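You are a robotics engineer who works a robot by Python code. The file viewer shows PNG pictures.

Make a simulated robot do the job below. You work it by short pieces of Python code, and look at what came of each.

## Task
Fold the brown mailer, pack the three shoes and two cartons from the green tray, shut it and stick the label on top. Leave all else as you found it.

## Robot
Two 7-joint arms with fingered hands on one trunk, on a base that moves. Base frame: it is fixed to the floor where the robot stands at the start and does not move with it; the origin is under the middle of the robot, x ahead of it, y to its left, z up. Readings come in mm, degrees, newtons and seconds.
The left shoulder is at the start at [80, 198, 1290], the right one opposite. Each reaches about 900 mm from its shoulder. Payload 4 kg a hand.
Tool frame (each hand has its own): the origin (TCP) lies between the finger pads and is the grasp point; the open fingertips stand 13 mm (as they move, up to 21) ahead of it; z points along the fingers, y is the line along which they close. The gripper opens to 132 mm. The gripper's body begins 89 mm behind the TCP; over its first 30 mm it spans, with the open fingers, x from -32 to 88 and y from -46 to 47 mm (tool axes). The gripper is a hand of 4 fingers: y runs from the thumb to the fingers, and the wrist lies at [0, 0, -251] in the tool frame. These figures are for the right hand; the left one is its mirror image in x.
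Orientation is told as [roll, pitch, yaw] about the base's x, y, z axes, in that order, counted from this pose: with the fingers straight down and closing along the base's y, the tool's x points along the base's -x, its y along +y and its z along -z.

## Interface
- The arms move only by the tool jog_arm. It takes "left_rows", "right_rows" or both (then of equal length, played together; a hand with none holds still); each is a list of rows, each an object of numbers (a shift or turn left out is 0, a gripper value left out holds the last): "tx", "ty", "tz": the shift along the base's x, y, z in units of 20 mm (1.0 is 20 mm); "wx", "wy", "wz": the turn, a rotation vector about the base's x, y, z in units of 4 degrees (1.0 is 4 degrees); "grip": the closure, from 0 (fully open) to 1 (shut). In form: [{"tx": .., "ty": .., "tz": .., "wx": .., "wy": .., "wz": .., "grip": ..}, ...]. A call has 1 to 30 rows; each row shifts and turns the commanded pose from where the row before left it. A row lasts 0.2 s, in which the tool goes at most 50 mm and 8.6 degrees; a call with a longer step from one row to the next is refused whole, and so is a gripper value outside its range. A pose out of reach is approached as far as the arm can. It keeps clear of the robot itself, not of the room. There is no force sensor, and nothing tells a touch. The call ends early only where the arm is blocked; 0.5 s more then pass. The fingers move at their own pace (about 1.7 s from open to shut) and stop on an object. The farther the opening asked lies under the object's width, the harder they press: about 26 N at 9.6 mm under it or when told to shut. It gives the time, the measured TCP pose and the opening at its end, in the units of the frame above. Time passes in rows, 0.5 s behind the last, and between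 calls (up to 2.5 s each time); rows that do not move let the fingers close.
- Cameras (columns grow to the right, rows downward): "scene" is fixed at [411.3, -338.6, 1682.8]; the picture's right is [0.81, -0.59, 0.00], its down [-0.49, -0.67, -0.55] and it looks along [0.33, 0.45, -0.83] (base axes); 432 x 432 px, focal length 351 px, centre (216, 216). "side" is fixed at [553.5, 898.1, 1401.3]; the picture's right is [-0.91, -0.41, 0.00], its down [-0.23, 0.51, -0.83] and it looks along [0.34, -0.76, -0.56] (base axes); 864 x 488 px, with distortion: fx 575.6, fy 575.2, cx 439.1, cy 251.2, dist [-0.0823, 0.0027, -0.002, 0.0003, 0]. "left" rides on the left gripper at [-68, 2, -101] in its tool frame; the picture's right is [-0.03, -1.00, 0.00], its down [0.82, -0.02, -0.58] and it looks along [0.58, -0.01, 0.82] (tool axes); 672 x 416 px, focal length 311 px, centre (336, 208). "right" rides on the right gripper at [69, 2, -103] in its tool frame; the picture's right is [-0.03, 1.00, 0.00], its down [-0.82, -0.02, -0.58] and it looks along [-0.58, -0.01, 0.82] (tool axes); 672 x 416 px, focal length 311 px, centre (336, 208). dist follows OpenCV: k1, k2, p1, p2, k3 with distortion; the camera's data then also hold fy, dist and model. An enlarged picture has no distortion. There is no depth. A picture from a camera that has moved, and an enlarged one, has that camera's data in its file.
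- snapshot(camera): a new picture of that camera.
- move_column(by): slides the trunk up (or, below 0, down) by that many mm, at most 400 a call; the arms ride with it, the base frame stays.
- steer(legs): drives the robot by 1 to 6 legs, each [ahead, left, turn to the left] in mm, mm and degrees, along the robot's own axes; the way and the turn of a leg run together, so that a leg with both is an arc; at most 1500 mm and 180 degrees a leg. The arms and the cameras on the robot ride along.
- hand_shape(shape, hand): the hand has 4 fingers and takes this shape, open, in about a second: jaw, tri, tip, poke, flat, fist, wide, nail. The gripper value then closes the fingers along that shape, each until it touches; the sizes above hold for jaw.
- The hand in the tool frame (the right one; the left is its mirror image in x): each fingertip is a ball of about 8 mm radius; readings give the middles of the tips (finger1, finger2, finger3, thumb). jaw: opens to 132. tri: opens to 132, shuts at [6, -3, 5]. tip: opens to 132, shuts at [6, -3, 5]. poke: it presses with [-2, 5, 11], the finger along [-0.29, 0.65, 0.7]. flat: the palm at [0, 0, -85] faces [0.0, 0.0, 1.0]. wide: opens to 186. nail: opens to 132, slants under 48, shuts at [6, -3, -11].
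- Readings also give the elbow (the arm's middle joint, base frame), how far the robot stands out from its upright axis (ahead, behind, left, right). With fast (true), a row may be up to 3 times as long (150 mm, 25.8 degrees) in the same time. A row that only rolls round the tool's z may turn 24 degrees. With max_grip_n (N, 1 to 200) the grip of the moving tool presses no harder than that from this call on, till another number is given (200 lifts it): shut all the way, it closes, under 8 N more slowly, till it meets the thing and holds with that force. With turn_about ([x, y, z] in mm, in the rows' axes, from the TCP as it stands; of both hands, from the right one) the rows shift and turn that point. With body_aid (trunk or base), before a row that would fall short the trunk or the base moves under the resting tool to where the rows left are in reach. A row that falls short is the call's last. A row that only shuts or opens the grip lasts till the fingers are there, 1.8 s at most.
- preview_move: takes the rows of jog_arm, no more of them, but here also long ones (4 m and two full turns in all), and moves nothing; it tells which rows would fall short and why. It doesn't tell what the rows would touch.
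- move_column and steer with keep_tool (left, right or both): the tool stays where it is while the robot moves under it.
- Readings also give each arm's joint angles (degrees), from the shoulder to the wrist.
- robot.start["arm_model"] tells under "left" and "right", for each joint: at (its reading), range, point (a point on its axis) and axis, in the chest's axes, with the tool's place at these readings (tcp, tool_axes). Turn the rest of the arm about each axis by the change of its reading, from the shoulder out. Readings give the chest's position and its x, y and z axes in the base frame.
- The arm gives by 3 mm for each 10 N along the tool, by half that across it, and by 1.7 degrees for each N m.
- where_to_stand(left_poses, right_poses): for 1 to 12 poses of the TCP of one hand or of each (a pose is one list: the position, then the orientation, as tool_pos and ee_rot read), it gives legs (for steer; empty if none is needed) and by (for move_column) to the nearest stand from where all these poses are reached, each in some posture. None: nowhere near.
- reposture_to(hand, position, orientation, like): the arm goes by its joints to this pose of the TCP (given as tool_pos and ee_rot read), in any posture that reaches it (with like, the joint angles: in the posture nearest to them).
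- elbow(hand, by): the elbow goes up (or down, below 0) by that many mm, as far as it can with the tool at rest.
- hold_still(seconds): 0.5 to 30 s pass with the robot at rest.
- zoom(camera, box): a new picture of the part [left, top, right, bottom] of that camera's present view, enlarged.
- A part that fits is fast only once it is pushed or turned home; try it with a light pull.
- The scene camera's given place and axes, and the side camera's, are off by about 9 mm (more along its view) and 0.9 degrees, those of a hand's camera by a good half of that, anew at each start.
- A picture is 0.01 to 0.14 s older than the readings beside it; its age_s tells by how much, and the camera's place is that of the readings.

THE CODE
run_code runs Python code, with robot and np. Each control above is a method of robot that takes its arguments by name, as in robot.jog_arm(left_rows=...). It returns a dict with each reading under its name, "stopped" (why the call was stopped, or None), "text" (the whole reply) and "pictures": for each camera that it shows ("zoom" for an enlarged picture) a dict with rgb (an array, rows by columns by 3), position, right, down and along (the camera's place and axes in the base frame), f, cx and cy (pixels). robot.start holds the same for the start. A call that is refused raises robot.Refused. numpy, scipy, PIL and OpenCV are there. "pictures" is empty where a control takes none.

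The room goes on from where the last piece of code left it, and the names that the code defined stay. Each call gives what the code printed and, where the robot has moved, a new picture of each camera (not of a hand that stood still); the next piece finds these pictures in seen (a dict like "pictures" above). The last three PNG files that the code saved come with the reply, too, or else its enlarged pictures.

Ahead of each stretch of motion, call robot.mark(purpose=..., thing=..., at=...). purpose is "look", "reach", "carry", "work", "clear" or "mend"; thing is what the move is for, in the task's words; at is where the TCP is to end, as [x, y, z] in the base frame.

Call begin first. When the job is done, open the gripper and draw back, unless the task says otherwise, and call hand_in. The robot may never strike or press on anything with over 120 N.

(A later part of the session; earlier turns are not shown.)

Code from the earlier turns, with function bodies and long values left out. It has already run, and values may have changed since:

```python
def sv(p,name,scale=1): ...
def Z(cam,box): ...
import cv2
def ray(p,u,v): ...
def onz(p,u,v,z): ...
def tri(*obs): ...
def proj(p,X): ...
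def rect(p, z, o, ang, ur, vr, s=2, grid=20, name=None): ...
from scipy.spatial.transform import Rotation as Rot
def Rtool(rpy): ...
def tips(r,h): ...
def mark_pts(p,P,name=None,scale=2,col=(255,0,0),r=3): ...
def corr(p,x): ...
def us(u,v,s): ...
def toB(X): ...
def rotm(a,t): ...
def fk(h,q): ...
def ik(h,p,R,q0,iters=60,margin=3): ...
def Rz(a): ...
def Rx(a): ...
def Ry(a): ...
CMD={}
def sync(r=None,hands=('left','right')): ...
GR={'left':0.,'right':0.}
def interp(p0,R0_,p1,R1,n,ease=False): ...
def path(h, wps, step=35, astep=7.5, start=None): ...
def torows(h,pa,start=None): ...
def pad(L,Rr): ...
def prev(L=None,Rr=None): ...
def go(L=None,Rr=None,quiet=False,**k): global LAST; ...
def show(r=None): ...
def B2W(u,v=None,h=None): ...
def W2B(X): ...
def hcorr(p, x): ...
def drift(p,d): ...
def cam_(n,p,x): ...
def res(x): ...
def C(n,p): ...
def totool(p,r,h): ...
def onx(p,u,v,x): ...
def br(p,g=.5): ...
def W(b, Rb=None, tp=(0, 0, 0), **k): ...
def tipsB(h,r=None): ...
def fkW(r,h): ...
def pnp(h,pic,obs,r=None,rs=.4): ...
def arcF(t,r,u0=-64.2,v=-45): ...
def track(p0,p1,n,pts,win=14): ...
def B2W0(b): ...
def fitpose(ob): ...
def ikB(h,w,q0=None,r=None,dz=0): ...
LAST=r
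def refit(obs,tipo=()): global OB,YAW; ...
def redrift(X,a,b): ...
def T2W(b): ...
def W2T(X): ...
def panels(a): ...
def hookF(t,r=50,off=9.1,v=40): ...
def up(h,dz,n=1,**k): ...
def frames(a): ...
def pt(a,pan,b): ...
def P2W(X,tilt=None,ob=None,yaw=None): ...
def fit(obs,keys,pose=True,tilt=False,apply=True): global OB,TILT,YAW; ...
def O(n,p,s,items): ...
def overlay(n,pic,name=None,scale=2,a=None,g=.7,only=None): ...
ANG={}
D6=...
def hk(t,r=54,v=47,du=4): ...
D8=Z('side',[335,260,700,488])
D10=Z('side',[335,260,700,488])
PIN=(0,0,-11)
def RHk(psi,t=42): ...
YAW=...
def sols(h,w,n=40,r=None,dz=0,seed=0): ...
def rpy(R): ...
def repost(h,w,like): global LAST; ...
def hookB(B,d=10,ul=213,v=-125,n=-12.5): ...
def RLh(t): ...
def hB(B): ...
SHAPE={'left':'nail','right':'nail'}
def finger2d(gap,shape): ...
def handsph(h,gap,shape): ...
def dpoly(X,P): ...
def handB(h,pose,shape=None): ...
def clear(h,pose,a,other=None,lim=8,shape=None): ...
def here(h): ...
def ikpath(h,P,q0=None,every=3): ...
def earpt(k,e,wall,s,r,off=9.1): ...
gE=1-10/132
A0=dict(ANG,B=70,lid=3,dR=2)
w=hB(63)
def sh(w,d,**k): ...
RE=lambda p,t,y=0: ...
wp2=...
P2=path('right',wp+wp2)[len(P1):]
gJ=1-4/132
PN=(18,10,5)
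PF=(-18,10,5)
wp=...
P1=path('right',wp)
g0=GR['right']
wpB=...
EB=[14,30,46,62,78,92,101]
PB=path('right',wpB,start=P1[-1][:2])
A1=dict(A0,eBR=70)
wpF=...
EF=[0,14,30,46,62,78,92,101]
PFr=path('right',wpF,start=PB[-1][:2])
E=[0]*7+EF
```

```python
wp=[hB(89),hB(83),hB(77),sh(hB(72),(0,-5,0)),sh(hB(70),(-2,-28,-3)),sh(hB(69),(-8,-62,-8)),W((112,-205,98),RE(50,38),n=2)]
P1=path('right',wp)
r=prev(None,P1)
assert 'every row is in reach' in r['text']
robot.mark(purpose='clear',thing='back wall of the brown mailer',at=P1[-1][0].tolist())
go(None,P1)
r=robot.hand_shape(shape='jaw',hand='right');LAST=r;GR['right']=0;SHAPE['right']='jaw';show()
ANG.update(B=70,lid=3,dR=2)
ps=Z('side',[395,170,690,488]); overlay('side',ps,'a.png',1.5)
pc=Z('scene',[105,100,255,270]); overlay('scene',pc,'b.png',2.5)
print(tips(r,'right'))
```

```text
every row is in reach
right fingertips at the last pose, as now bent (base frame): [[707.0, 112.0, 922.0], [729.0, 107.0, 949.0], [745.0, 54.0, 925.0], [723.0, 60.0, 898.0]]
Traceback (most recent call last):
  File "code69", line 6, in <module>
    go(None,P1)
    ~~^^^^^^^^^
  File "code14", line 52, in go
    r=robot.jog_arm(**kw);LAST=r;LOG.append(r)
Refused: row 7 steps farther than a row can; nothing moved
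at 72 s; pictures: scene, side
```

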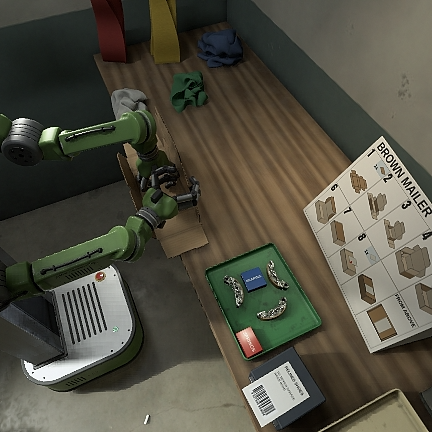

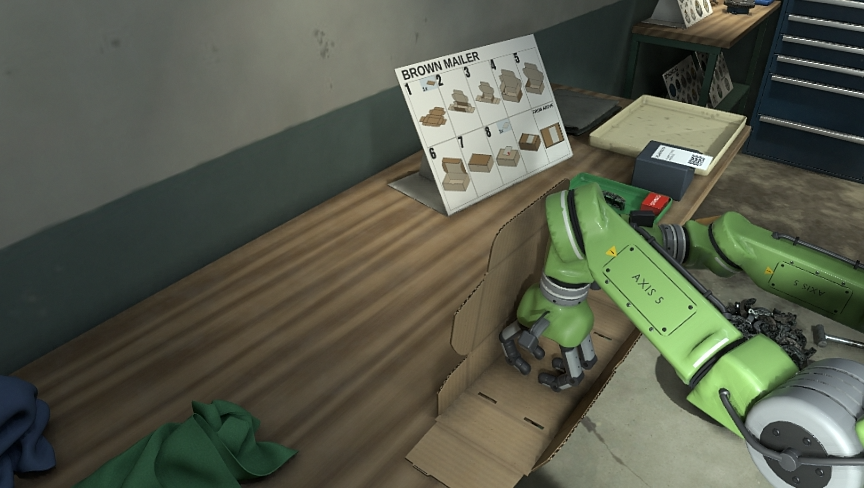

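```python
def steps(h,P,start=None):
    p,R=start or CMD[h];o=[]
    for q in P:
        o.append((np.linalg.norm(q[0]-p),np.degrees(Rot.from_matrix(q[1]@R.T).magnitude())));p,R=q[0],q[1]
    o=np.array(o);print(h,len(P),'rows, max step %.0f mm (row %d), %.1f deg (row %d)'%(o[:,0].max(),o[:,0].argmax(),o[:,1].max(),o[:,1].argmax()));return o[:,0].max()<50 and o[:,1].max()<8.6
wp[-1]['n']=3
P1=path('right',wp)
assert steps('right',P1)
robot.mark(purpose='clear',thing='back wall of the brown mailer',at=P1[-1][0].tolist())
go(None,P1)
r=robot.hand_shape(shape='jaw',hand='right');LAST=r;GR['right']=0;SHAPE['right']='jaw';show()
ANG.update(B=70,lid=3,dR=2)
ps=Z('side',[395,170,690,488]); overlay('side',ps,'a.png',1.5)
pc=Z('scene',[105,100,255,270]); overlay('scene',pc,'b.png',2.5)
print(tips(r,'right'))
```

```text
right 9 rows, max step 35 mm (row 5), 6.1 deg (row 8)
left B [ 2.1 14.5  2.5] err [ 1.4 -3.  10.1] aerr 0.8 gap 12.7 q [-23, -11, 54, 61, 41, -123, -117]
right B [ 112.2 -205.9   98.3] err [-0.  -0.9  0.3] aerr 0.3 gap 43.3 q [22, -14, 44, 75, 81, -93, -99]
t 75.5 chest z 1292.0
left B [ 2.1 14.5  2.4] err [ 1.4 -3.  10. ] aerr 0.7 gap 13.1 q [-23, -11, 54, 61, 41, -123, -117]
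right B [ 112.2 -206.    98.3] err [-0.  -1.   0.3] aerr 0.1 gap 121.0 q [22, -14, 44, 75, 81, -93, -99]
t 76.4 chest z 1291.8
[[708.1 155.6 929.3]
 [730.7 149.4 957.3]
 [768.8  25.1 901. ]
 [747.   28.7 873.4]]
at 77 s; pictures: scene, right, side, a.png, b.png
```

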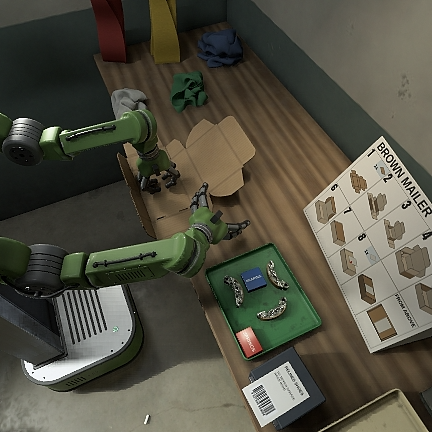

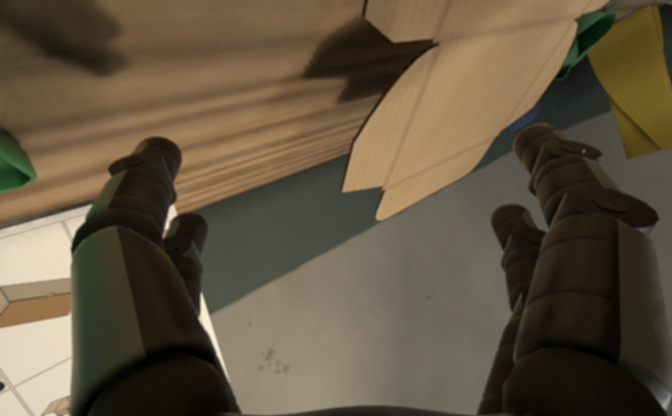

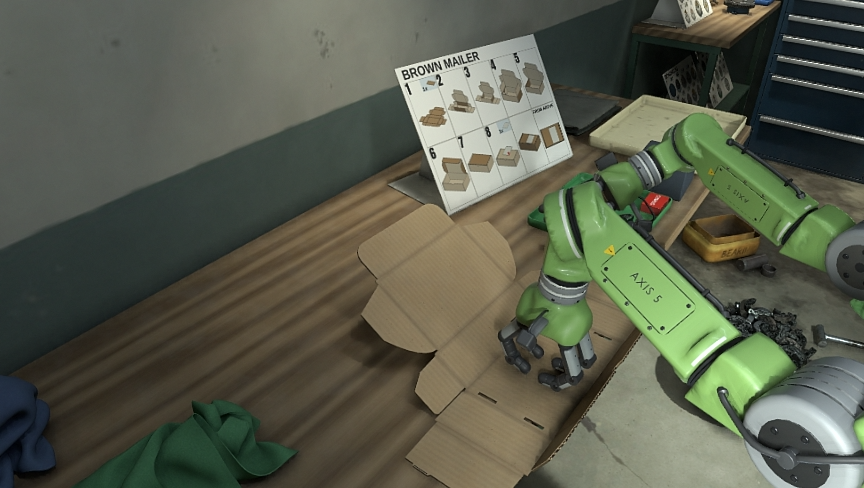

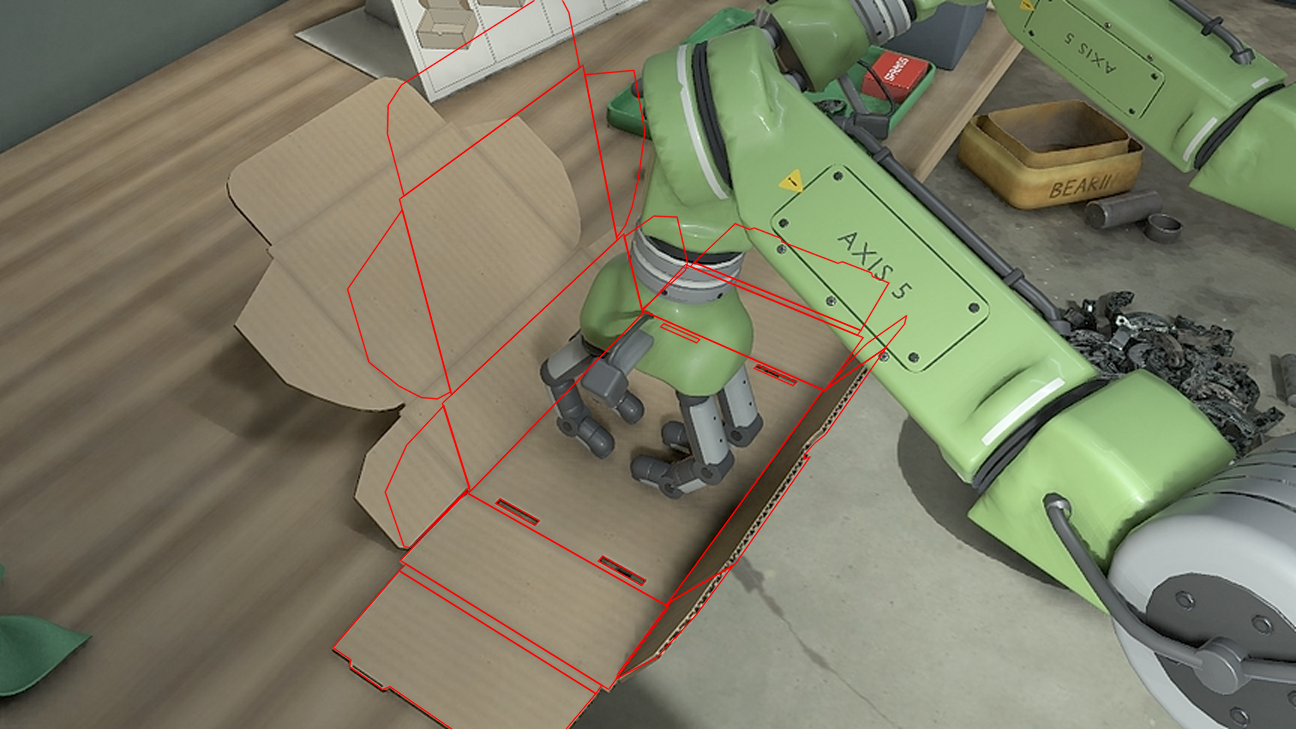

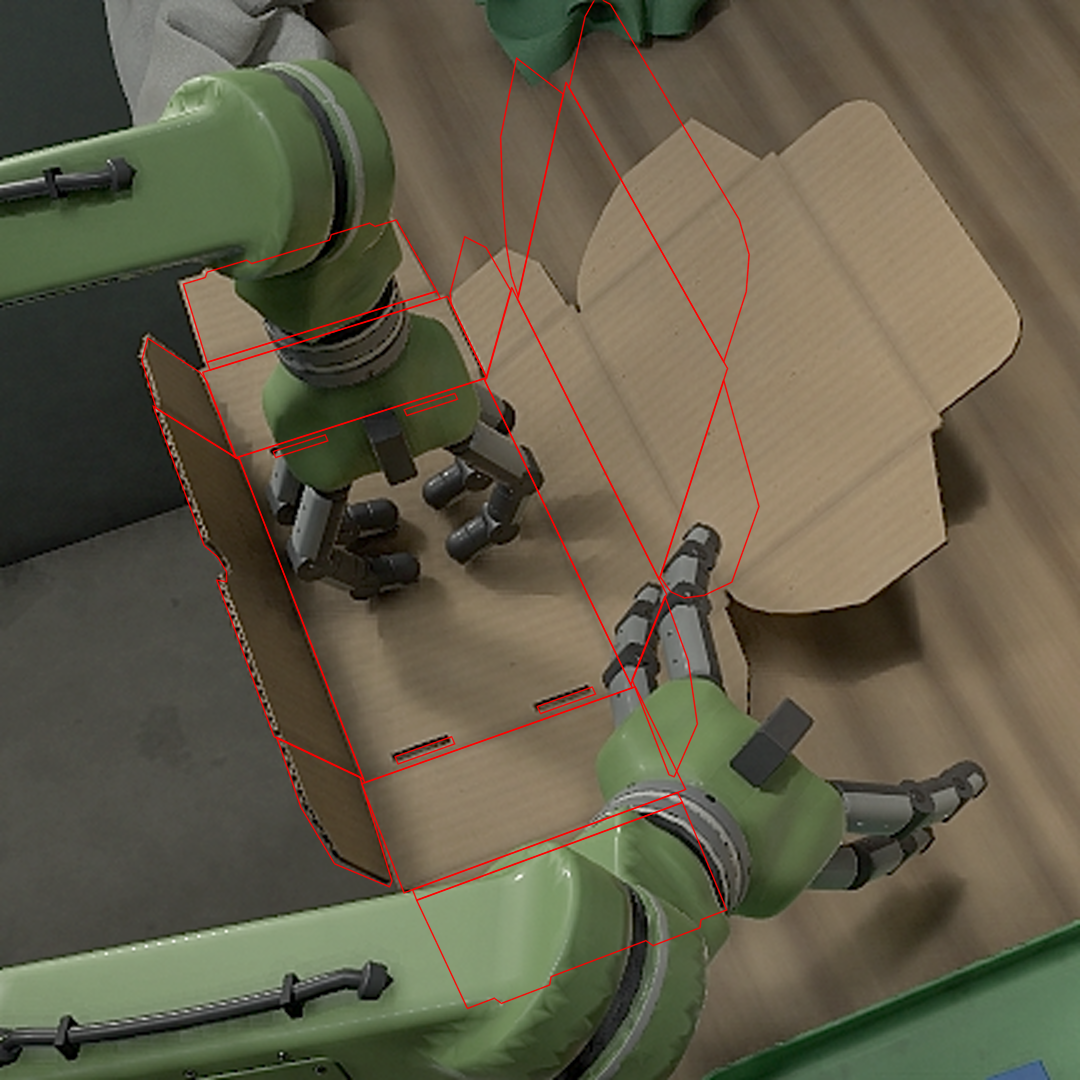

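```python
obs=O('side',ps,1.5,[('dL','lidL',(235,327)),('dR','lidR',(517,115)),('eBL','earLb',(355,497)),('base','slotLf',(622,571)),('base','slotLb',(517,512)),('base','slotRf',(776,374)),('IL','Lin_b',(333,649))])
obs+=O('scene',pc,2.5,[('dL','lidL',(692,120)),('dR','lidR',(946,541)),('eBL','earLb',(508,249)),('base','slotRf',(423,747)),('base','slotRb',(564,697)),('T',(257.5,92),(777,153)),('T',(257.5,-92),(941,413)),('eFL','earLf',(148,336))])
ANG.update(B=40,lid=0,dR=0)
fit(obs,['B','lid','dL','dR','F'])
overlay('side',ps,'a.png',1.5)
import linecache
ks=sorted([k for k in linecache.cache if k.startswith('code')],key=lambda s:int(s[4:]) if s[4:].isdigit() else 0)
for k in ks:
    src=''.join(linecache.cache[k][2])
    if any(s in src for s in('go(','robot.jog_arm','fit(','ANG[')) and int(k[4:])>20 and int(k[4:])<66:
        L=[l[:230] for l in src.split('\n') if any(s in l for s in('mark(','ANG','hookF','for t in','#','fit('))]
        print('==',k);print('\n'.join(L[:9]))
```

```text
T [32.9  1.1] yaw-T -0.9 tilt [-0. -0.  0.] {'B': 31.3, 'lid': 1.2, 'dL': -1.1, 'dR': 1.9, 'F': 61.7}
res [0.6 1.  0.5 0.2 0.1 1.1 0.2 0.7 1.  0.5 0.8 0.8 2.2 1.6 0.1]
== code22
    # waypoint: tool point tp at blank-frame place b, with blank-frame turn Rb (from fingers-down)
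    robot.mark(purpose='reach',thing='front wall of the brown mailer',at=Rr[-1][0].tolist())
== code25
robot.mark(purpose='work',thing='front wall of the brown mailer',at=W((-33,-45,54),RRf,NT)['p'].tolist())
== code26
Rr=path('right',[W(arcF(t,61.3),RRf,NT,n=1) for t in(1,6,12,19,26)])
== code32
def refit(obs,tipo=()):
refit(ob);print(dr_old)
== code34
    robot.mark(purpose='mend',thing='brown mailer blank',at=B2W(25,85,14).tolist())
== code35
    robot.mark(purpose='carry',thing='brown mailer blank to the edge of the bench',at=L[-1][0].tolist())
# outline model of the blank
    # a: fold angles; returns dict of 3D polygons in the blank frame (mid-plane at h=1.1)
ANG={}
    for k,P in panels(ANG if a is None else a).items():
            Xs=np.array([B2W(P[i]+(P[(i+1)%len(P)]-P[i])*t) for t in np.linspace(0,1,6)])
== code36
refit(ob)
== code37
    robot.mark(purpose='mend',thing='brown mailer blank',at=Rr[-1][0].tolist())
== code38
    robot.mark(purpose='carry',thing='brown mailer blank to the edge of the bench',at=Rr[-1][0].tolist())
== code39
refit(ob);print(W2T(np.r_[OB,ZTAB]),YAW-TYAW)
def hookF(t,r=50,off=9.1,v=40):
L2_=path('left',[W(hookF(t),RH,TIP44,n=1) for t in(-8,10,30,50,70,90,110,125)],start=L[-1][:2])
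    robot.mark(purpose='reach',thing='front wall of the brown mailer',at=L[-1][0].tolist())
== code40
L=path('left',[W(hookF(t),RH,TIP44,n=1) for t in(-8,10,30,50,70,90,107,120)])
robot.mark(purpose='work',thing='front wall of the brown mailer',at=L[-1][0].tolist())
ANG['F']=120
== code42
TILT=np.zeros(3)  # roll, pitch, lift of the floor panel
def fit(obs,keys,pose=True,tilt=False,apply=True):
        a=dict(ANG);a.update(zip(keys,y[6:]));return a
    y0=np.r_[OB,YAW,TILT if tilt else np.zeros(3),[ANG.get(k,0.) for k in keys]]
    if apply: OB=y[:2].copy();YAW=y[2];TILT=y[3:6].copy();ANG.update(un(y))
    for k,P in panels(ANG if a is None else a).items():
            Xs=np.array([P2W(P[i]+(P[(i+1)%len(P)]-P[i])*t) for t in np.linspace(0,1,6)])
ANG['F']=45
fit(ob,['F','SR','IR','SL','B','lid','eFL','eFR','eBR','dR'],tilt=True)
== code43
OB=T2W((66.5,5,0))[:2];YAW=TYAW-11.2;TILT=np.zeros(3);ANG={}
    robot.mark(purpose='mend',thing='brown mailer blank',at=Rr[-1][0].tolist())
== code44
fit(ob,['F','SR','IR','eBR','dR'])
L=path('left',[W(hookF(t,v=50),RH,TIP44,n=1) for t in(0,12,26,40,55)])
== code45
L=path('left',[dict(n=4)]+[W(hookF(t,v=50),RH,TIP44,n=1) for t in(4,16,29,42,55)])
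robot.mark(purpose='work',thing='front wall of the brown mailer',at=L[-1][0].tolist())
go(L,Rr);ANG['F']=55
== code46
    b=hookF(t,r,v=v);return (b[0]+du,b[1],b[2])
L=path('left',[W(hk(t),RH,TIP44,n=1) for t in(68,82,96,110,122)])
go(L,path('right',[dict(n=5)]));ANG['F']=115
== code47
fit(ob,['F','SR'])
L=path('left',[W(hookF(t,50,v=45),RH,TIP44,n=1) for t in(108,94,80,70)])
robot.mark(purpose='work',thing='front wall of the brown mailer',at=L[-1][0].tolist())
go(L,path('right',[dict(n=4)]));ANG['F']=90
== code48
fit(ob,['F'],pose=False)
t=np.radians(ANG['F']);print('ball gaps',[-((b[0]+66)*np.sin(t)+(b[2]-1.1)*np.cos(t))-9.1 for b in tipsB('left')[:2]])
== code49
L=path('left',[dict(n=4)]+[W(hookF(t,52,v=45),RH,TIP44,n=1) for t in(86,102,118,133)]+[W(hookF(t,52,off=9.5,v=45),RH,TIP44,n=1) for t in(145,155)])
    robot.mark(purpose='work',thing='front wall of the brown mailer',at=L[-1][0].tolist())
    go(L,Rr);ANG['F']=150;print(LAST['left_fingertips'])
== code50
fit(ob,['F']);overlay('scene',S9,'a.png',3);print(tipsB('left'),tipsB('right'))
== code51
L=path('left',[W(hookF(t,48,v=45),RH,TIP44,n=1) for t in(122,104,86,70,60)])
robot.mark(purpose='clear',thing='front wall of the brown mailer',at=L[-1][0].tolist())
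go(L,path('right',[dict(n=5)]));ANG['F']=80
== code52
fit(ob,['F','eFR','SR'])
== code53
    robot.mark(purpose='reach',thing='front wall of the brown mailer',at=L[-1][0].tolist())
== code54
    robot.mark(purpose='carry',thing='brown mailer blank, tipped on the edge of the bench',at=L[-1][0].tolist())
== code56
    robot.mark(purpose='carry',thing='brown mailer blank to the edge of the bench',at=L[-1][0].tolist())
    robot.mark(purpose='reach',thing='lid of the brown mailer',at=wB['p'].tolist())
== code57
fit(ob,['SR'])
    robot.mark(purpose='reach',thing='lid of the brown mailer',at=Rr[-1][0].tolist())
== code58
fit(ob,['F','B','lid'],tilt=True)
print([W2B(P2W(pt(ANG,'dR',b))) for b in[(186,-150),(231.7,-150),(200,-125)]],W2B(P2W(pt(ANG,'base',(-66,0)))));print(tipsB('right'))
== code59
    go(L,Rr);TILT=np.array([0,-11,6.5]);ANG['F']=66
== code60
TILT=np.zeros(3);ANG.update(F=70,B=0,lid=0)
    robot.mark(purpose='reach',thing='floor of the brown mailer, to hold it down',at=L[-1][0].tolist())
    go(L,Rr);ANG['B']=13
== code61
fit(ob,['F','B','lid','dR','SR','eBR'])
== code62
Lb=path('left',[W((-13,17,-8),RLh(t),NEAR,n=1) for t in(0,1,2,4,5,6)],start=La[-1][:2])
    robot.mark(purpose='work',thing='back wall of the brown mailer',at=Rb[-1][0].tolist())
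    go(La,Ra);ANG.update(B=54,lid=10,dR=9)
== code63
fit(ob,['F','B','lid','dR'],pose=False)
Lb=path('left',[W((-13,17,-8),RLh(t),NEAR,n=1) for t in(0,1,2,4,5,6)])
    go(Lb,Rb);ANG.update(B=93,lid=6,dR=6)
at 77 s; pictures: a.png
```

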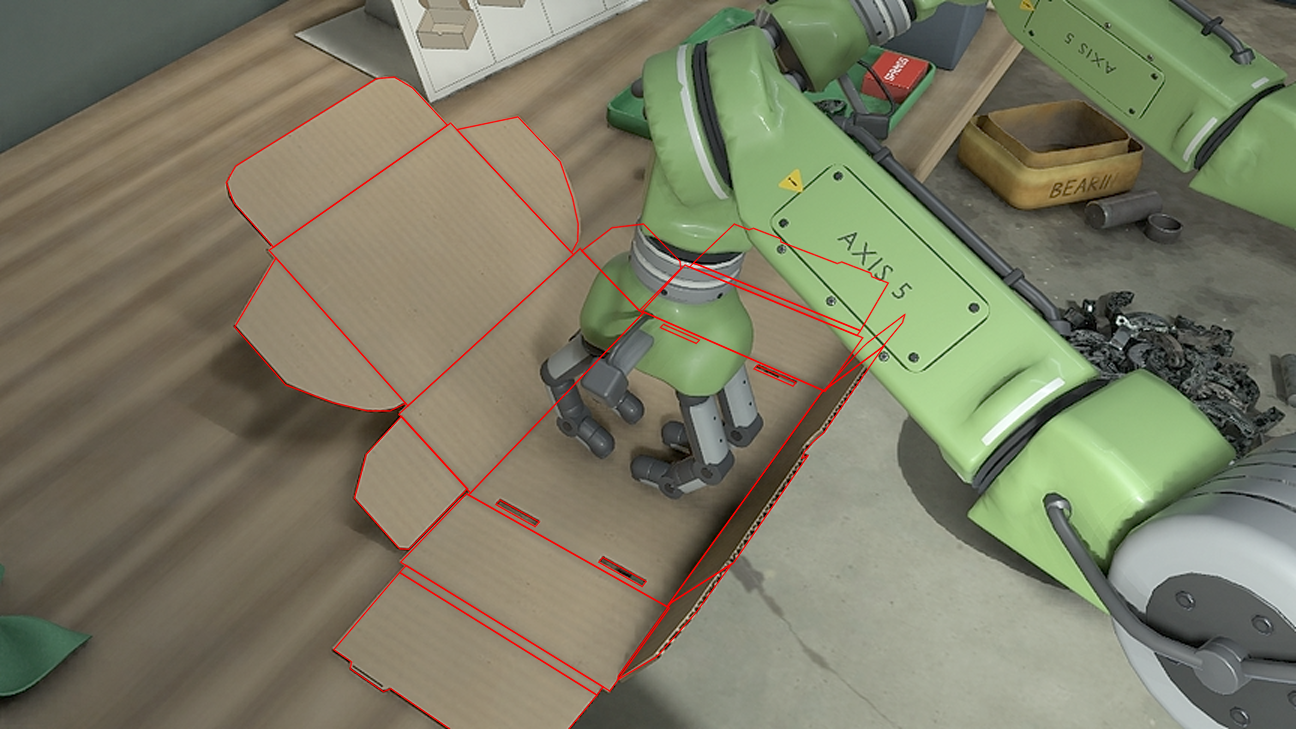

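```python
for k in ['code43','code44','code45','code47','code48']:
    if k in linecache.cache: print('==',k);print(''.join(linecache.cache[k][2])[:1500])
sv(br(D6),'a.png',1.5);sv(br(D8),'b.png',1.5);sv(br(D10),'c.png',1.5)
```

```text
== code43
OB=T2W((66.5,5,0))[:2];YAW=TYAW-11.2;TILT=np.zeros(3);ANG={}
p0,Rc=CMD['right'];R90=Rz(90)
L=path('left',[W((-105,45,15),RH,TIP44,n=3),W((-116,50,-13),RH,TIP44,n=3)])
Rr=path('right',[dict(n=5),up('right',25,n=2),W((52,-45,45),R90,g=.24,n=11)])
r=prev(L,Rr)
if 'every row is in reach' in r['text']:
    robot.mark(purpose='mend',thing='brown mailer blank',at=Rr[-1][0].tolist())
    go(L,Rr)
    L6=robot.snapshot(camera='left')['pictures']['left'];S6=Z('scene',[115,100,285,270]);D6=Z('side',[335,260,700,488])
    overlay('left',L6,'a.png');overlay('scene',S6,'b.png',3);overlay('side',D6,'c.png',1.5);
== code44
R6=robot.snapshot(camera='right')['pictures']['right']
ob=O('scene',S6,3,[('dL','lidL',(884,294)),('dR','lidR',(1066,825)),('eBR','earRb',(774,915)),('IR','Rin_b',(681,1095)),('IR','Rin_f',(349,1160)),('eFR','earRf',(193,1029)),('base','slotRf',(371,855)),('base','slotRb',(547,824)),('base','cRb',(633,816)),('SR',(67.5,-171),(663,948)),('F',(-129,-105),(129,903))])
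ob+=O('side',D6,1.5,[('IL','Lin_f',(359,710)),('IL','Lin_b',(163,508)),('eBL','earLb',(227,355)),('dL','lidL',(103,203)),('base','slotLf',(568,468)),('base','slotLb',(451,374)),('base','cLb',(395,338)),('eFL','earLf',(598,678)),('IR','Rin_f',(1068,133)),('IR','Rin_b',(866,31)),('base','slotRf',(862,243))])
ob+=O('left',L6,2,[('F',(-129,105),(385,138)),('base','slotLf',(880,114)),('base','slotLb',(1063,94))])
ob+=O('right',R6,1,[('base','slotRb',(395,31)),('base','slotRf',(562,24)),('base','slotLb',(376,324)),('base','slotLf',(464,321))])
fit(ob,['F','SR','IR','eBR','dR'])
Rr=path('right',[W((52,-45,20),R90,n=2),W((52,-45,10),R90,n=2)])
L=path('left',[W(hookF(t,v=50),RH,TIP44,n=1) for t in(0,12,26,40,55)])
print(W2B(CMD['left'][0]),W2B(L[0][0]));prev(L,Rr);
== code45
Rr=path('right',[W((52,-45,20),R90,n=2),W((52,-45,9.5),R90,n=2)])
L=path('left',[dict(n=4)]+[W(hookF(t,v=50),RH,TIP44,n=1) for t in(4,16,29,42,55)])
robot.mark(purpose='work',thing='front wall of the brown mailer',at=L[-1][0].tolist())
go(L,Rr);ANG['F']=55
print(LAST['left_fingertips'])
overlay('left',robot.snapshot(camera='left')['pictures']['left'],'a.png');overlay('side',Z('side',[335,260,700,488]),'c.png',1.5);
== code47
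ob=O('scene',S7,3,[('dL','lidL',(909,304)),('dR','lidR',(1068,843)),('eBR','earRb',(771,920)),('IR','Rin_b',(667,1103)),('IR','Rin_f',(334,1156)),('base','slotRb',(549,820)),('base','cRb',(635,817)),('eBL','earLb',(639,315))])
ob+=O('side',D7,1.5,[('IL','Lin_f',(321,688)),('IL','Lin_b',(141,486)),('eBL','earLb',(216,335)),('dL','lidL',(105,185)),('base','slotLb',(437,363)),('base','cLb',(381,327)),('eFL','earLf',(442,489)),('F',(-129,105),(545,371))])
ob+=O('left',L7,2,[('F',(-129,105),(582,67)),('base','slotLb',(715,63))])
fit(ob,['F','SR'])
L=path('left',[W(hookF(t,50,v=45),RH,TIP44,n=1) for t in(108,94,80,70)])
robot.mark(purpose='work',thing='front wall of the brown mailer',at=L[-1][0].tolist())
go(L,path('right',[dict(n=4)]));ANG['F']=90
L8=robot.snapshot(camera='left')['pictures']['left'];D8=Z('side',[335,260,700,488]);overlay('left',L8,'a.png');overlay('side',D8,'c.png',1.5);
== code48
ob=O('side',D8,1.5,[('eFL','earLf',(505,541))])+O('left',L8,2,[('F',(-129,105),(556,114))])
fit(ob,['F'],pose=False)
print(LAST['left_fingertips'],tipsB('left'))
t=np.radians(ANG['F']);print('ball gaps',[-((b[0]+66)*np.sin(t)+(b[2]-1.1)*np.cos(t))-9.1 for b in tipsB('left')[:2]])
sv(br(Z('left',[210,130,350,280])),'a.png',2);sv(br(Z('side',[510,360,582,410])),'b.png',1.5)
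at 77 s; pictures: a.png, b.png, c.png
```

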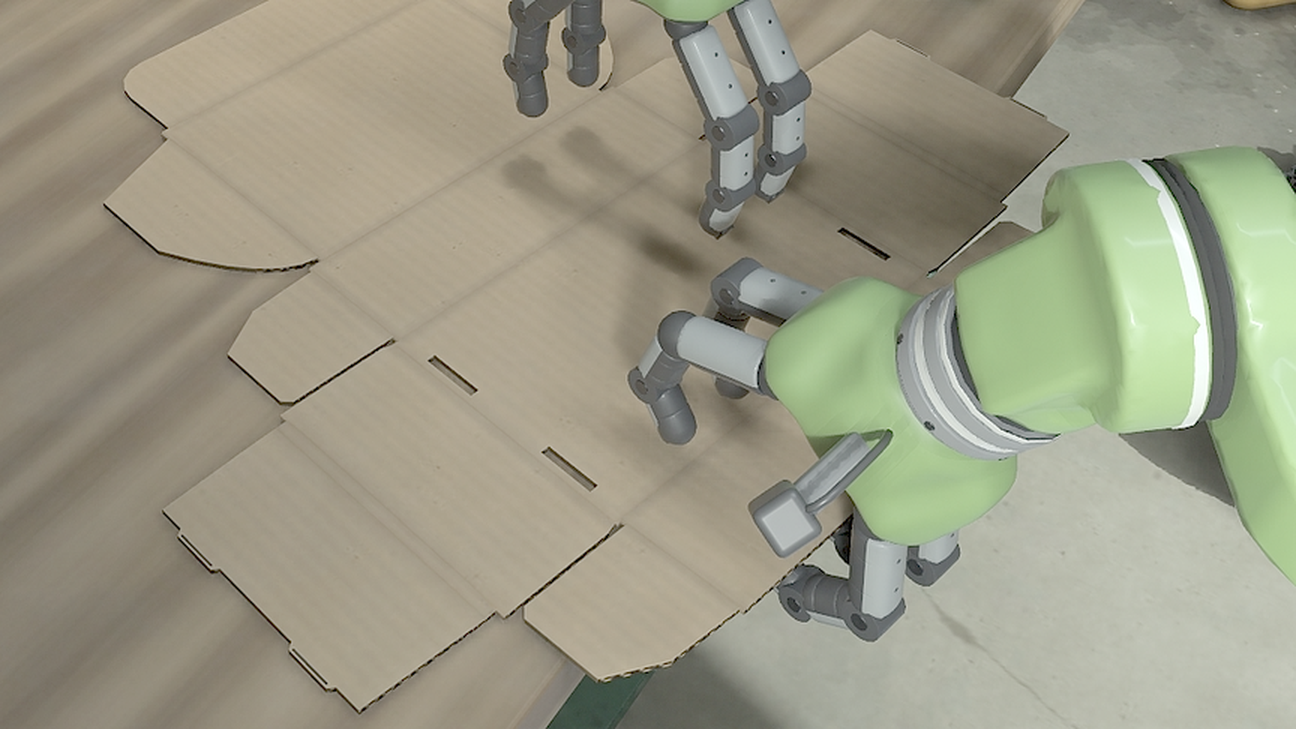

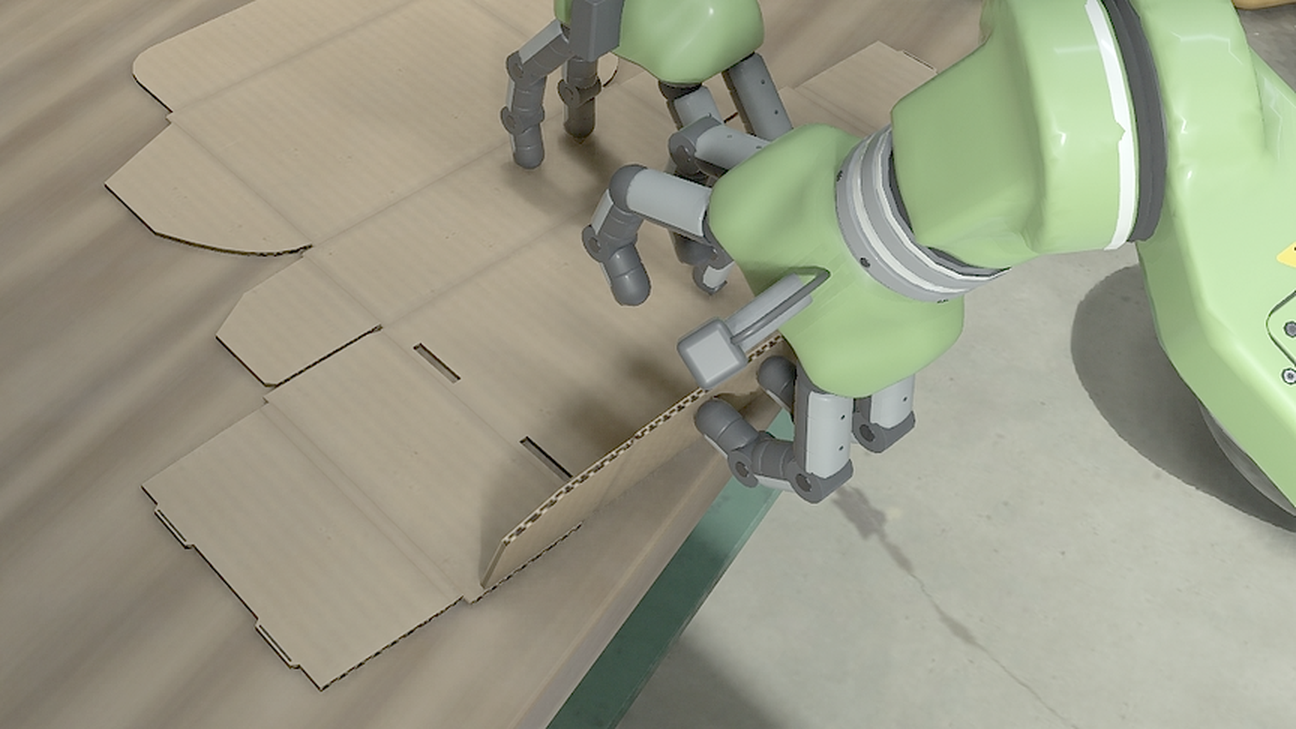

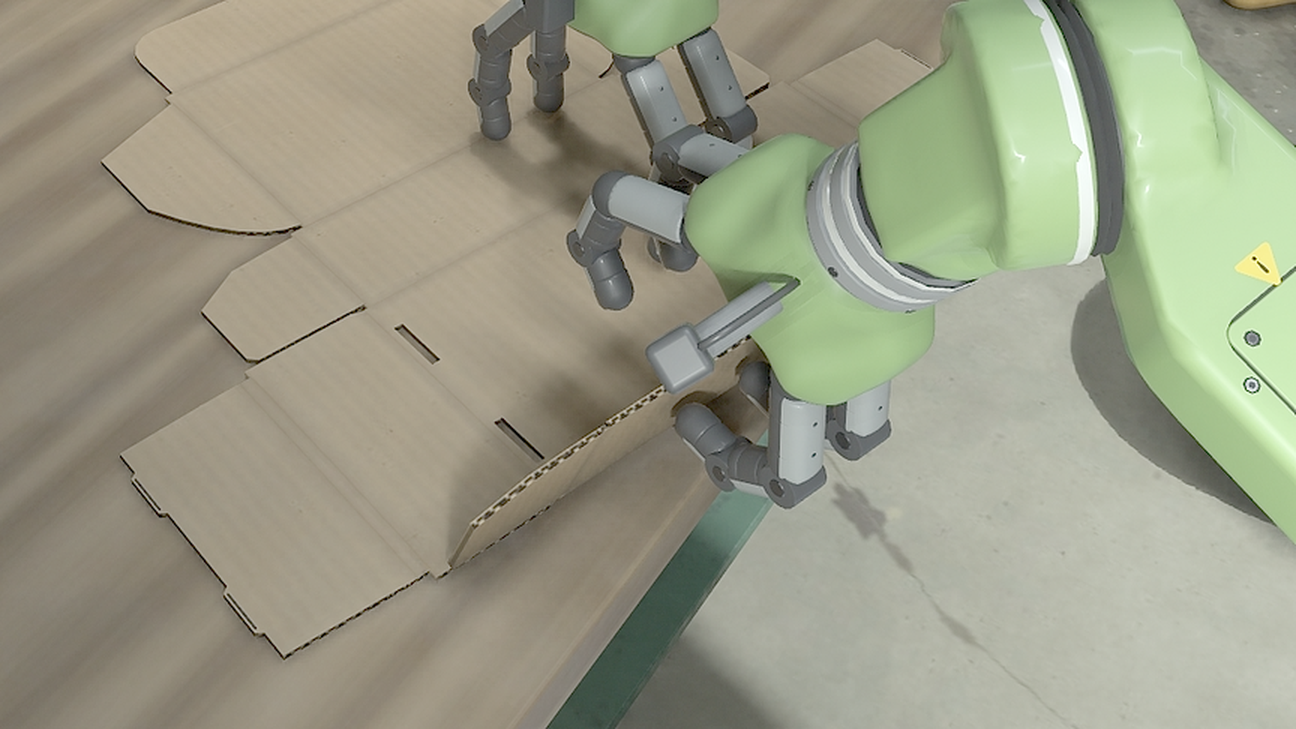

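```python
def LP(B,tau,phi=25,r=115,v=-86,dr=0,dn=0,lid=1,**k):
    b=pt(dict(B=B,lid=lid),'lid',(66+r+dr,v,1.1+dn))
    return W(b,Ry(180-B-lid)@Rz(-phi)@Rx(90-tau),PIN,**k)
def tauB(B): return np.interp(B,[31,90,165],[-30,-3,30])
holder=here('left');A0=dict(ANG)
for B in(31,45,60,75,92,110,130,150,160,165):
    w=LP(B,tauB(B));g=1-(26 if B==31 else 5)/132
    print(B,W2B(w['p']),[c for c in clear('right',(w['p'],w['R'],g),dict(A0,B=B),holder if B<95 else None,shape='nail',lim=10)])
w0=LP(31,-30,v=-170)
print(sols('right',w0))
g0=GR['right']
Pa=path('right',[dict(p=B2W((150,-215,110)),R=interp(*CMD['right'],w0['p'],w0['R'],4)[2][1],g=.8,astep=8.3),dict(w0,astep=8.3)])
Pb=path('right',[LP(31,-30,n=3)]+[LP(B,tauB(B),n=1) for B in np.arange(37,166,6.4)],start=Pa[-1][:2])
steps('right',Pa+Pb)
for x in ikpath('right',Pa+Pb,every=3):print(x)
for i,q in enumerate(Pa):print(i,W2B(q[0]),clear('right',q,A0,holder,shape='nail',lim=12))
```

```text
31 [163.6 -77.4  54.3] ['lid:ball-c 9', 'dR:prox+c -8']
45 [146.9 -76.9  76.9] ['lid:ball-c 0', 'dR:mcp+c -1']
60 [123.3 -76.5  95.7] ['lid:ball-c 1', 'dR:ball+o 1']
75 [ 95.6 -76.2 107.5] ['lid:ball-c 1', 'dR:ball+o 1']
92 [ 61.7 -76.  111.4] ['lid:ball-c 1', 'dR:palm -2']
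110 [ 26.4 -76.1 104.1] ['lid:ball-c 1', 'dR:palm 1']
130 [ -7.8 -76.4  83.4] ['lid:ball-c 1', 'dR:mcp-c 0']
150 [-32.4 -76.9  51.9] ['F:mid-c 5', 'lid:ball-c 0', 'eFR:pip-c -5', 'dR:prox-c -5']
160 [-40.1 -77.2  33.4] ['base:dip-o 5', 'F:mid-c -7', 'lid:ball-c -0', 'eFR:prox-c -11', 'dR:prox-c -11', 'SR:pip-o -0', 'TABLE:dip-o 10']
165 [-42.7 -77.4  23.7] ['base:dip-o -2', 'F:dip-c -8', 'lid:ball-c -0', 'eFR:prox-c -10', 'dR:prox-c -9', 'SR:pip-o -9', 'sR:prox-o 10', 'TABLE:dip-o 5']
[[14, 58, 5, 9, 85, -111, 64]]
right 46 rows, max step 28 mm (row 23), 8.3 deg (row 11)
(0, [20, -14, 46, 74, 78, -93, -89], 0.0)
(3, [17, -13, 53, 69, 70, -98, -58], 0.0)
(6, [15, -8, 59, 59, 68, -106, -28], 0.0)
(9, [14, 1, 62, 44, 71, -114, -2], 0.0)
(12, [15, 12, 61, 27, 75, -119, 21], 0.0)
(15, [16, 27, 54, 11, 79, -121, 40], 0.0)
(18, [15, 40, 37, 5, 81, -116, 53], 0.2)
(21, [14, 59, 4, 8, 85, -110, 64], 0.2)
(24, [6, 47, 21, 5, 84, -104, 67], 0.0)
(27, [8, 23, 49, 9, 92, -108, 58], 0.0)
(30, [9, 8, 61, 16, 98, -111, 47], 0.0)
(33, [11, -4, 68, 25, 103, -116, 34], 0.0)
(36, [11, -15, 71, 34, 105, -118, 19], 0.0)
(39, [12, -24, 72, 44, 102, -118, 3], 0.0)
(42, [11, -33, 69, 56, 95, -113, -16], 0.0)
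(45, [10, -39, 62, 67, 86, -101, -38], 0.0)
0 [ 114.2 -206.5   98.8] []
1 [ 116.6 -207.1   99.5] []
2 [ 118.9 -207.6  100.2] []
3 [ 121.3 -208.2  101. ] []
4 [ 123.7 -208.8  101.8] []
5 [ 126.1 -209.3  102.5] []
6 [ 128.5 -209.9  103.2] []
7 [ 130.9 -210.5  104. ] []
8 [ 133.3 -211.   104.8] []
9 [ 135.7 -211.6  105.5] []
10 [ 138.1 -212.2  106.2] []
11 [ 140.4 -212.7  107. ] []
12 [ 142.8 -213.3  107.8] []
13 [ 145.2 -213.9  108.5] []
14 [ 147.6 -214.4  109.2] []
15 [ 150. -215.  110.] []
16 [ 152.3 -206.1  100.7] []
17 [ 154.5 -197.1   91.4] []
18 [ 156.8 -188.2   82.2] []
19 [ 159.1 -179.2   72.9] []
20 [ 161.3 -170.3   63.6] []
21 [ 163.6 -161.4   54.3] ['dR:ball-c 7']
at 77 s; pictures: none, as the robot has not moved
```

```python
def dist(h,pose,a,shape=None,skip=()):
    X,r,nm=handB(h,pose,shape);o={}
    keep=np.array([not any(s in n for s in skip) for n in nm])
    for k,P in panels(a).items():
        if k.startswith('slot'):continue
        d=dpoly(X,P)-r
        o[k]=d[keep].min() if k in('lid','dR','dL') else d.min()
    return o
res=[]
for r_ in(90,100,110,120):
  for phi in(0,10,20):
    for v in(-90,-100,-110):
      for tau in(20,28,36):
        best=0
        for B in(150,154,158,162,166):
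            w=LP(B,tau,phi,r_,v);d=dist('right',(w['p'],w['R'],1-5/132),dict(A0,B=B),'nail',('ball','dist'))
            if min(d['base'],d['SR'],d['sR'],d['F']+2,d['eFR']+2,d['dR']+1,d['lid']+1)<0:break
            best=B
        res.append((best,r_,phi,v,tau))
res.sort(reverse=True);print(res[:25])
for phi in(0,10,20):
    for tau in(-20,-30,-40):
        w=LP(31,tau,phi,102,-100);print(phi,tau,ikB('right',w,[14,30,30,20,85,-111,64])[0].round(),clear('right',(w['p'],w['R'],1-22/132),A0,shape='nail',lim=6))
```

```text
[(158, 120, 0, -90, 36), (158, 120, 0, -100, 36), (158, 120, 0, -110, 36), (158, 110, 10, -100, 36), (158, 110, 10, -110, 36), (158, 110, 0, -90, 36), (158, 110, 0, -100, 36), (158, 110, 0, -110, 36), (158, 100, 20, -110, 36), (158, 100, 10, -100, 36), (158, 100, 10, -110, 36), (154, 120, 20, -110, 36), (154, 120, 10, -100, 36), (154, 120, 10, -110, 36), (154, 120, 0, -90, 28), (154, 120, 0, -100, 28), (154, 120, 0, -110, 28), (154, 110, 20, -110, 36), (154, 110, 10, -90, 28), (154, 110, 10, -100, 28), (154, 110, 10, -110, 28), (154, 100, 20, -100, 28), (154, 100, 20, -110, 28), (154, 100, 10, -90, 28), (154, 100, 0, -90, 36)]
0 -20 [  12.   30.   27.   14.  105. -101.   68.] ['TABLE:pip+o -1']
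0 -30 [ 11.  14.  41.  25.  94. -94.  77.] []
0 -40 [  8.   4.  50.  33.  82. -88.  84.] ['lid:ball-c 5']
10 -20 [  11.   45.   12.   10.  101. -106.   66.] ['TABLE:pip+o 4']
10 -30 [  10.   23.   36.   20.   92. -102.   76.] []
10 -40 [  7.  12.  47.  29.  81. -96.  82.] ['lid:ball-c 5', 'dR:ball-o 6']
20 -20 [  10.   67.  -15.   14.   94. -109.   62.] []
20 -30 [   8.   34.   29.   16.   88. -107.   74.] []
20 -40 [   6.   19.   43.   25.   79. -102.   80.] ['lid:ball-c 5', 'dR:prox+c 2']
at 77 s; pictures: none, as the robot has not moved
```

```python
def LQ(B,dr=0,v=-89,**k): return LP(B,float(np.interp(B,[31,75,118,158],[-32,0,0,36])),6,110,v,dr,**k)
for B in(31,45,60,75,92,110,130,140,150,158):
    w=LQ(B);g=1-(22 if B==31 else 5)/132
    print(B,W2B(w['p']),[c for c in clear('right',(w['p'],w['R'],g),dict(A0,B=B),holder if B<95 else None,shape='nail',lim=6)])
w0=LQ(31,v=-176)
Pa=path('right',[dict(p=B2W((150,-205,95)),R=interp(*CMD['right'],w0['p'],w0['R'],4)[2][1],g=1-24/132,astep=8.4),dict(w0,astep=8.4)])
GR['right']=1-24/132
Pb=path('right',[LQ(31,n=4),LQ(34,n=1,g=1-12/132)]+[LQ(B,n=1,g=1-8/132) for B in np.arange(40,83,6)]+[LQ(88,n=1,g=1-6/132),LQ(92,n=1,g=1)],start=Pa[-1][:2]);GR['right']=0
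steps('right',Pa+Pb)
for x in ikpath('right',Pa+Pb,every=4):print(x)
for i,q in enumerate(Pa+Pb[:5]):print(i,W2B(q[0]),clear('right',q,A0,holder,shape='nail',lim=10))
prev(None,Pa+Pb);
```

```text
31 [162.1 -79.7  53. ] ['dR:prox+c 6']
45 [145.4 -78.8  75.8] ['lid:ball-c 0', 'dR:ball+o 1']
60 [121.6 -78.3  94.8] ['lid:ball-c 1', 'dR:ball+o 2']
75 [ 93.4 -78.1 106.4] ['lid:ball-c 1', 'dR:ball-o 3']
92 [ 61.4 -78.1 109.8] ['lid:ball-c 1', 'dR:ball-o 3']
110 [ 28.  -78.1 103.1] ['lid:ball-c 1', 'dR:ball-o 3']
130 [ -6.1 -78.3  82.6] ['lid:ball-c 1', 'dR:ball-o 2']
140 [-20.3 -78.7  67.6] ['lid:ball-c 1', 'dR:ball-o 1']
150 [-31.4 -79.4  50.3] ['lid:ball-c -0', 'dR:ball-o 0']
158 [-37.7 -80.1  35.2] ['lid:ball-c -1', 'eFR:pip-c 4', 'dR:prox-c -4', 'SR:pip-o 3']
right 37 rows, max step 22 mm (row 23), 8.0 deg (row 14)
(0, [22, -12, 42, 75, 83, -92, -109], 0.0)
(4, [24, -5, 33, 72, 92, -94, -145], 0.0)
(8, [25, 28, -22, 97, 101, -104, -169], 11.1)
(9, [25, 30, -22, 98, 102, -110, -169], 29.7)
(10, [24, 31, -22, 100, 104, -115, -169], 48.1)
(11, [24, 33, -22, 101, 107, -121, -169], 65.9)
(12, [24, 35, -22, 102, 110, -128, -169], 82.9)
(13, [23, 37, -22, 102, 115, -136, -169], 98.5)
(14, [23, 39, -22, 102, 122, -145, -169], 112.0)
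(15, [23, 42, -22, 99, 131, -156, -169], 121.6)
(16, [22, 42, -22, 100, 134, -161, -169], 132.7)
(17, [20, 41, -22, 105, 133, -161, -169], 147.2)
(18, [18, 40, -22, 109, 131, -161, -169], 163.3)
(19, [16, 40, -22, 113, 129, -161, -169], 180.6)
(20, [14, 39, -22, 116, 128, -161, -169], 198.8)
(21, [13, 38, -22, 119, 126, -161, -169], 217.8)
(22, [10, 38, -22, 119, 125, -161, -169], 215.5)
(23, [8, 39, -22, 119, 123, -161, -169], 213.6)
(24, [5, 39, -22, 119, 122, -161, -169], 212.3)
(25, [3, 39, -22, 119, 121, -161, -169], 211.6)
(26, [3, 39, -22, 121, 122, -161, -169], 218.1)
(27, [4, 38, -22, 125, 126, -161, -169], 231.7)
(28, [5, 38, -22, 129, 130, -161, -169], 246.0)
(29, [6, 37, -22, 133, 134, -161, -169], 261.0)
(30, [7, 37, -22, 137, 138, -161, -169], 276.6)
(31, [8, 37, -22, 140, 142, -161, -169], 292.9)
(32, [8, 37, -22, 144, 146, -161, -169], 309.8)
(33, [9, 37, -22, 144, 150, -161, -169], 319.1)
(34, [9, 37, -22, 144, 150, -161, -169], 322.4)
(35, [9, 37, -22, 144, 150, -161, -169], 327.9)
(36, [9, 36, -22, 144, 150, -161, -169], 332.8)
0 [ 114.2 -205.9   97.8] []
1 [ 116.6 -205.8   97.6] []
2 [ 118.9 -205.8   97.4] []
3 [ 121.3 -205.7   97.2] []
4 [ 123.7 -205.6   97.1] []
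5 [ 126.1 -205.6   96.9] []
6 [ 128.5 -205.5   96.7] []
7 [ 130.9 -205.5   96.5] []
8 [ 133.3 -205.4   96.3] []
9 [ 135.7 -205.4   96.1] []
10 [ 138.1 -205.3   95.9] []
11 [ 140.4 -205.2   95.8] []
12 [ 142.8 -205.2   95.6] []
13 [ 145.2 -205.1   95.4] []
14 [ 147.6 -205.1   95.2] []
15 [ 150. -205.   95.] []
16 [ 152.  -198.6   88. ] []
17 [ 154.  -192.2   81. ] []
18 [ 156.1 -185.9   74. ] []
19 [ 158.1 -179.5   67. ] []
20 [ 160.1 -173.1   60. ] []
21 [ 162.1 -166.7   53. ] []
22 [ 162.1 -145.    53. ] ['dR:ball-c 6']
23 [ 162.1 -123.2   53. ] ['dR:ball-c 6']
24 [ 162.1 -101.5   53. ] ['lid:ball-c 7', 'dR:ball-c 7']
25 [162.1 -79.7  53. ] ['lid:ball-c 7', 'dR:prox+c 6']
26 [159.  -79.5  58.2] ['lid:ball+c -3', 'dR:ball+c -3']
right hand would fall short: row 8, 9, 10, 11, 12, 13, 14, 15, 16, 17, 18, 19, 20, 21, 22, 23, 24, 25, 26, 27, 28, 29, 30 (row 8: joint 7 at its end (1 is at the shoulder); short by 3.0 mm and 9.0 degrees; another posture of the arm reaches the last pose; with body_aid the robot looks for a place from which the rows are in reach)
right fingertips at the last pose, as now bent (base frame): [[788.0, 214.0, 951.0], [789.0, 210.0, 915.0], [645.0, 244.0, 907.0], [643.0, 249.0, 943.0]]
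at 77 s; pictures: scene, side
```

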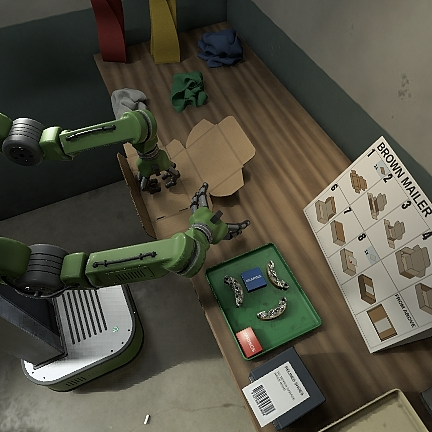

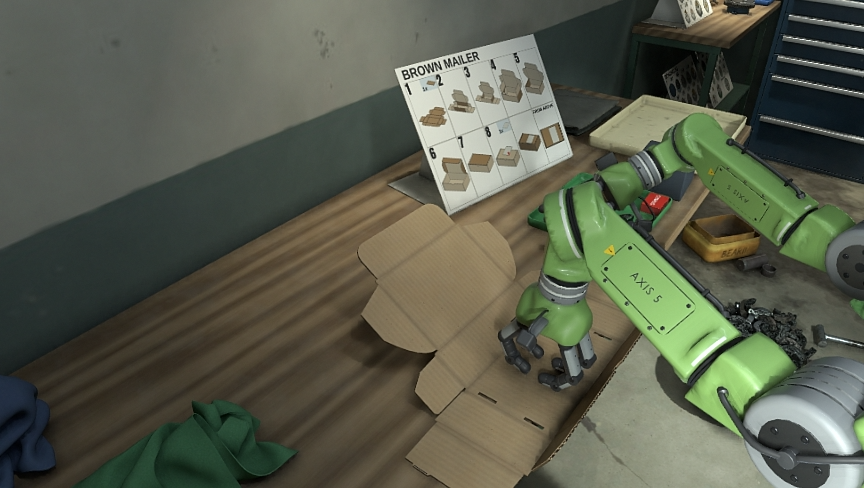

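```python
Pa=path('right',[W((138,-215,100),Ry(42)@Rx(48),g=.6,astep=8.4),W((156,-205,75),Ry(125)@Rx(82),g=1-24/132,astep=8.4),dict(w0,astep=8.4)])
GR['right']=1-24/132
Pb=path('right',[LQ(31,n=4)],start=Pa[-1][:2]);GR['right']=0
steps('right',Pa+Pb)
for x in ikpath('right',Pa+Pb,every=4):print(x)
for i,q in enumerate(Pa+Pb):print(i,W2B(q[0]),np.round(Rz(-YAW)@q[1][:,2],2),clear('right',q,A0,holder,shape='nail',lim=10))
r=prev(None,Pa+Pb)
```

```text
right 33 rows, max step 22 mm (row 30), 8.0 deg (row 19)
(0, [21, -10, 46, 70, 81, -100, -89], 0.0)
(4, [19, 11, 49, 42, 88, -125, -57], 0.0)
(8, [17, 57, 13, 10, 91, -134, -44], 0.2)
(9, [17, 63, -2, 20, 97, -142, -32], 14.4)
(10, [17, 64, -2, 17, 101, -147, -24], 31.9)
(11, [17, 65, -2, 15, 107, -153, -15], 49.7)
(12, [17, 64, -2, 15, 112, -155, -5], 59.2)
(13, [18, 63, -2, 15, 117, -157, 4], 67.5)
(14, [19, 62, -2, 15, 121, -158, 14], 74.5)
(15, [20, 60, -2, 15, 125, -159, 22], 80.1)
(16, [20, 59, -2, 16, 129, -159, 30], 84.2)
(17, [21, 57, -2, 16, 132, -158, 37], 87.0)
(18, [22, 55, -2, 18, 135, -157, 45], 89.3)
(19, [22, 53, -2, 20, 138, -158, 53], 91.8)
(20, [22, 50, -2, 22, 142, -158, 62], 95.0)
(21, [23, 48, -3, 24, 145, -158, 71], 99.1)
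(22, [23, 50, -7, 24, 143, -154, 73], 99.3)
(23, [23, 48, -6, 28, 135, -145, 72], 78.8)
(24, [23, 48, -6, 30, 125, -134, 69], 51.8)
(25, [22, 49, -6, 30, 116, -125, 67], 28.2)
(26, [21, 59, -12, 19, 106, -113, 58], 2.7)
(28, [18, 32, 8, 47, 96, -111, 85], 0.3)
(32, [8, 27, 10, 53, 92, -102, 88], 0.0)
0 [ 114.  -206.7   98.2] [ 0.5  0.6 -0.6] []
1 [ 116.2 -207.5   98.3] [ 0.5  0.6 -0.6] []
2 [ 118.3 -208.2   98.5] [ 0.4  0.7 -0.7] []
3 [ 120.5 -209.    98.7] [ 0.3  0.7 -0.7] []
4 [ 122.7 -209.7   98.8] [ 0.2  0.7 -0.7] []
5 [ 124.9 -210.5   99. ] [ 0.1  0.7 -0.7] []
6 [ 127.1 -211.2   99.2] [-0.   0.7 -0.7] []
7 [ 129.3 -212.    99.3] [-0.1  0.7 -0.7] []
8 [ 131.4 -212.7   99.5] [-0.2  0.7 -0.7] []
9 [ 133.6 -213.5   99.7] [-0.3  0.7 -0.6] []
10 [ 135.8 -214.2   99.8] [-0.4  0.7 -0.6] []
11 [ 138. -215.  100.] [-0.5  0.7 -0.5] []
12 [ 139.6 -214.1   97.7] [-0.5  0.8 -0.4] []
13 [ 141.3 -213.2   95.5] [-0.5  0.8 -0.4] []
14 [ 142.9 -212.3   93.2] [-0.5  0.8 -0.3] []
15 [ 144.5 -211.4   90.9] [-0.5  0.9 -0.2] []
16 [ 146.2 -210.5   88.6] [-0.4  0.9 -0.2] []
17 [ 147.8 -209.5   86.4] [-0.4  0.9 -0.1] []
18 [ 149.5 -208.6   84.1] [-0.3  0.9 -0.1] []
19 [ 151.1 -207.7   81.8] [-0.3  0.9 -0. ] []
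20 [ 152.7 -206.8   79.5] [-0.2  1.   0. ] ['TABLE:box 9']
21 [ 154.4 -205.9   77.3] [-0.2  1.   0.1] ['TABLE:box 3']
22 [ 156. -205.   75.] [-0.1  1.   0.1] ['TABLE:box -1']
23 [ 157.  -198.6   71.3] [-0.  1. -0.] []
24 [ 158.  -192.2   67.7] [ 0.   1.  -0.1] []
25 [ 159.1 -185.9   64. ] [ 0.1  1.  -0.2] []
26 [ 160.1 -179.5   60.3] [ 0.1  0.9 -0.3] []
27 [ 161.1 -173.1   56.7] [ 0.2  0.9 -0.4] []
28 [ 162.1 -166.7   53. ] [ 0.2  0.8 -0.5] []
29 [ 162.1 -145.    53. ] [ 0.2  0.8 -0.5] ['dR:ball-c 6']
30 [ 162.1 -123.2   53. ] [ 0.2  0.8 -0.5] ['dR:ball-c 6']
31 [ 162.1 -101.5   53. ] [ 0.2  0.8 -0.5] ['lid:ball-c 7', 'dR:ball-c 7']
32 [162.1 -79.7  53. ] [ 0.2  0.8 -0.5] ['lid:ball-c 7', 'dR:prox+c 6']
right hand would fall short: row 9, 10, 11, 12, 13, 14, 15, 16, 17, 18, 19, 20, 21, 22, 23, 24, 25, 26, 27, 28 (row 9: the arm is stretched; short by 2.0 mm and 5.0 degrees; another posture of the arm reaches the last pose; with body_aid the robot looks for a place from which the rows are in reach)
right fingertips at the last pose, as now bent (base frame): [[856.0, 155.0, 829.0], [826.0, 159.0, 810.0], [773.0, 252.0, 912.0], [803.0, 249.0, 932.0]]
at 77 s; pictures: scene, side
```

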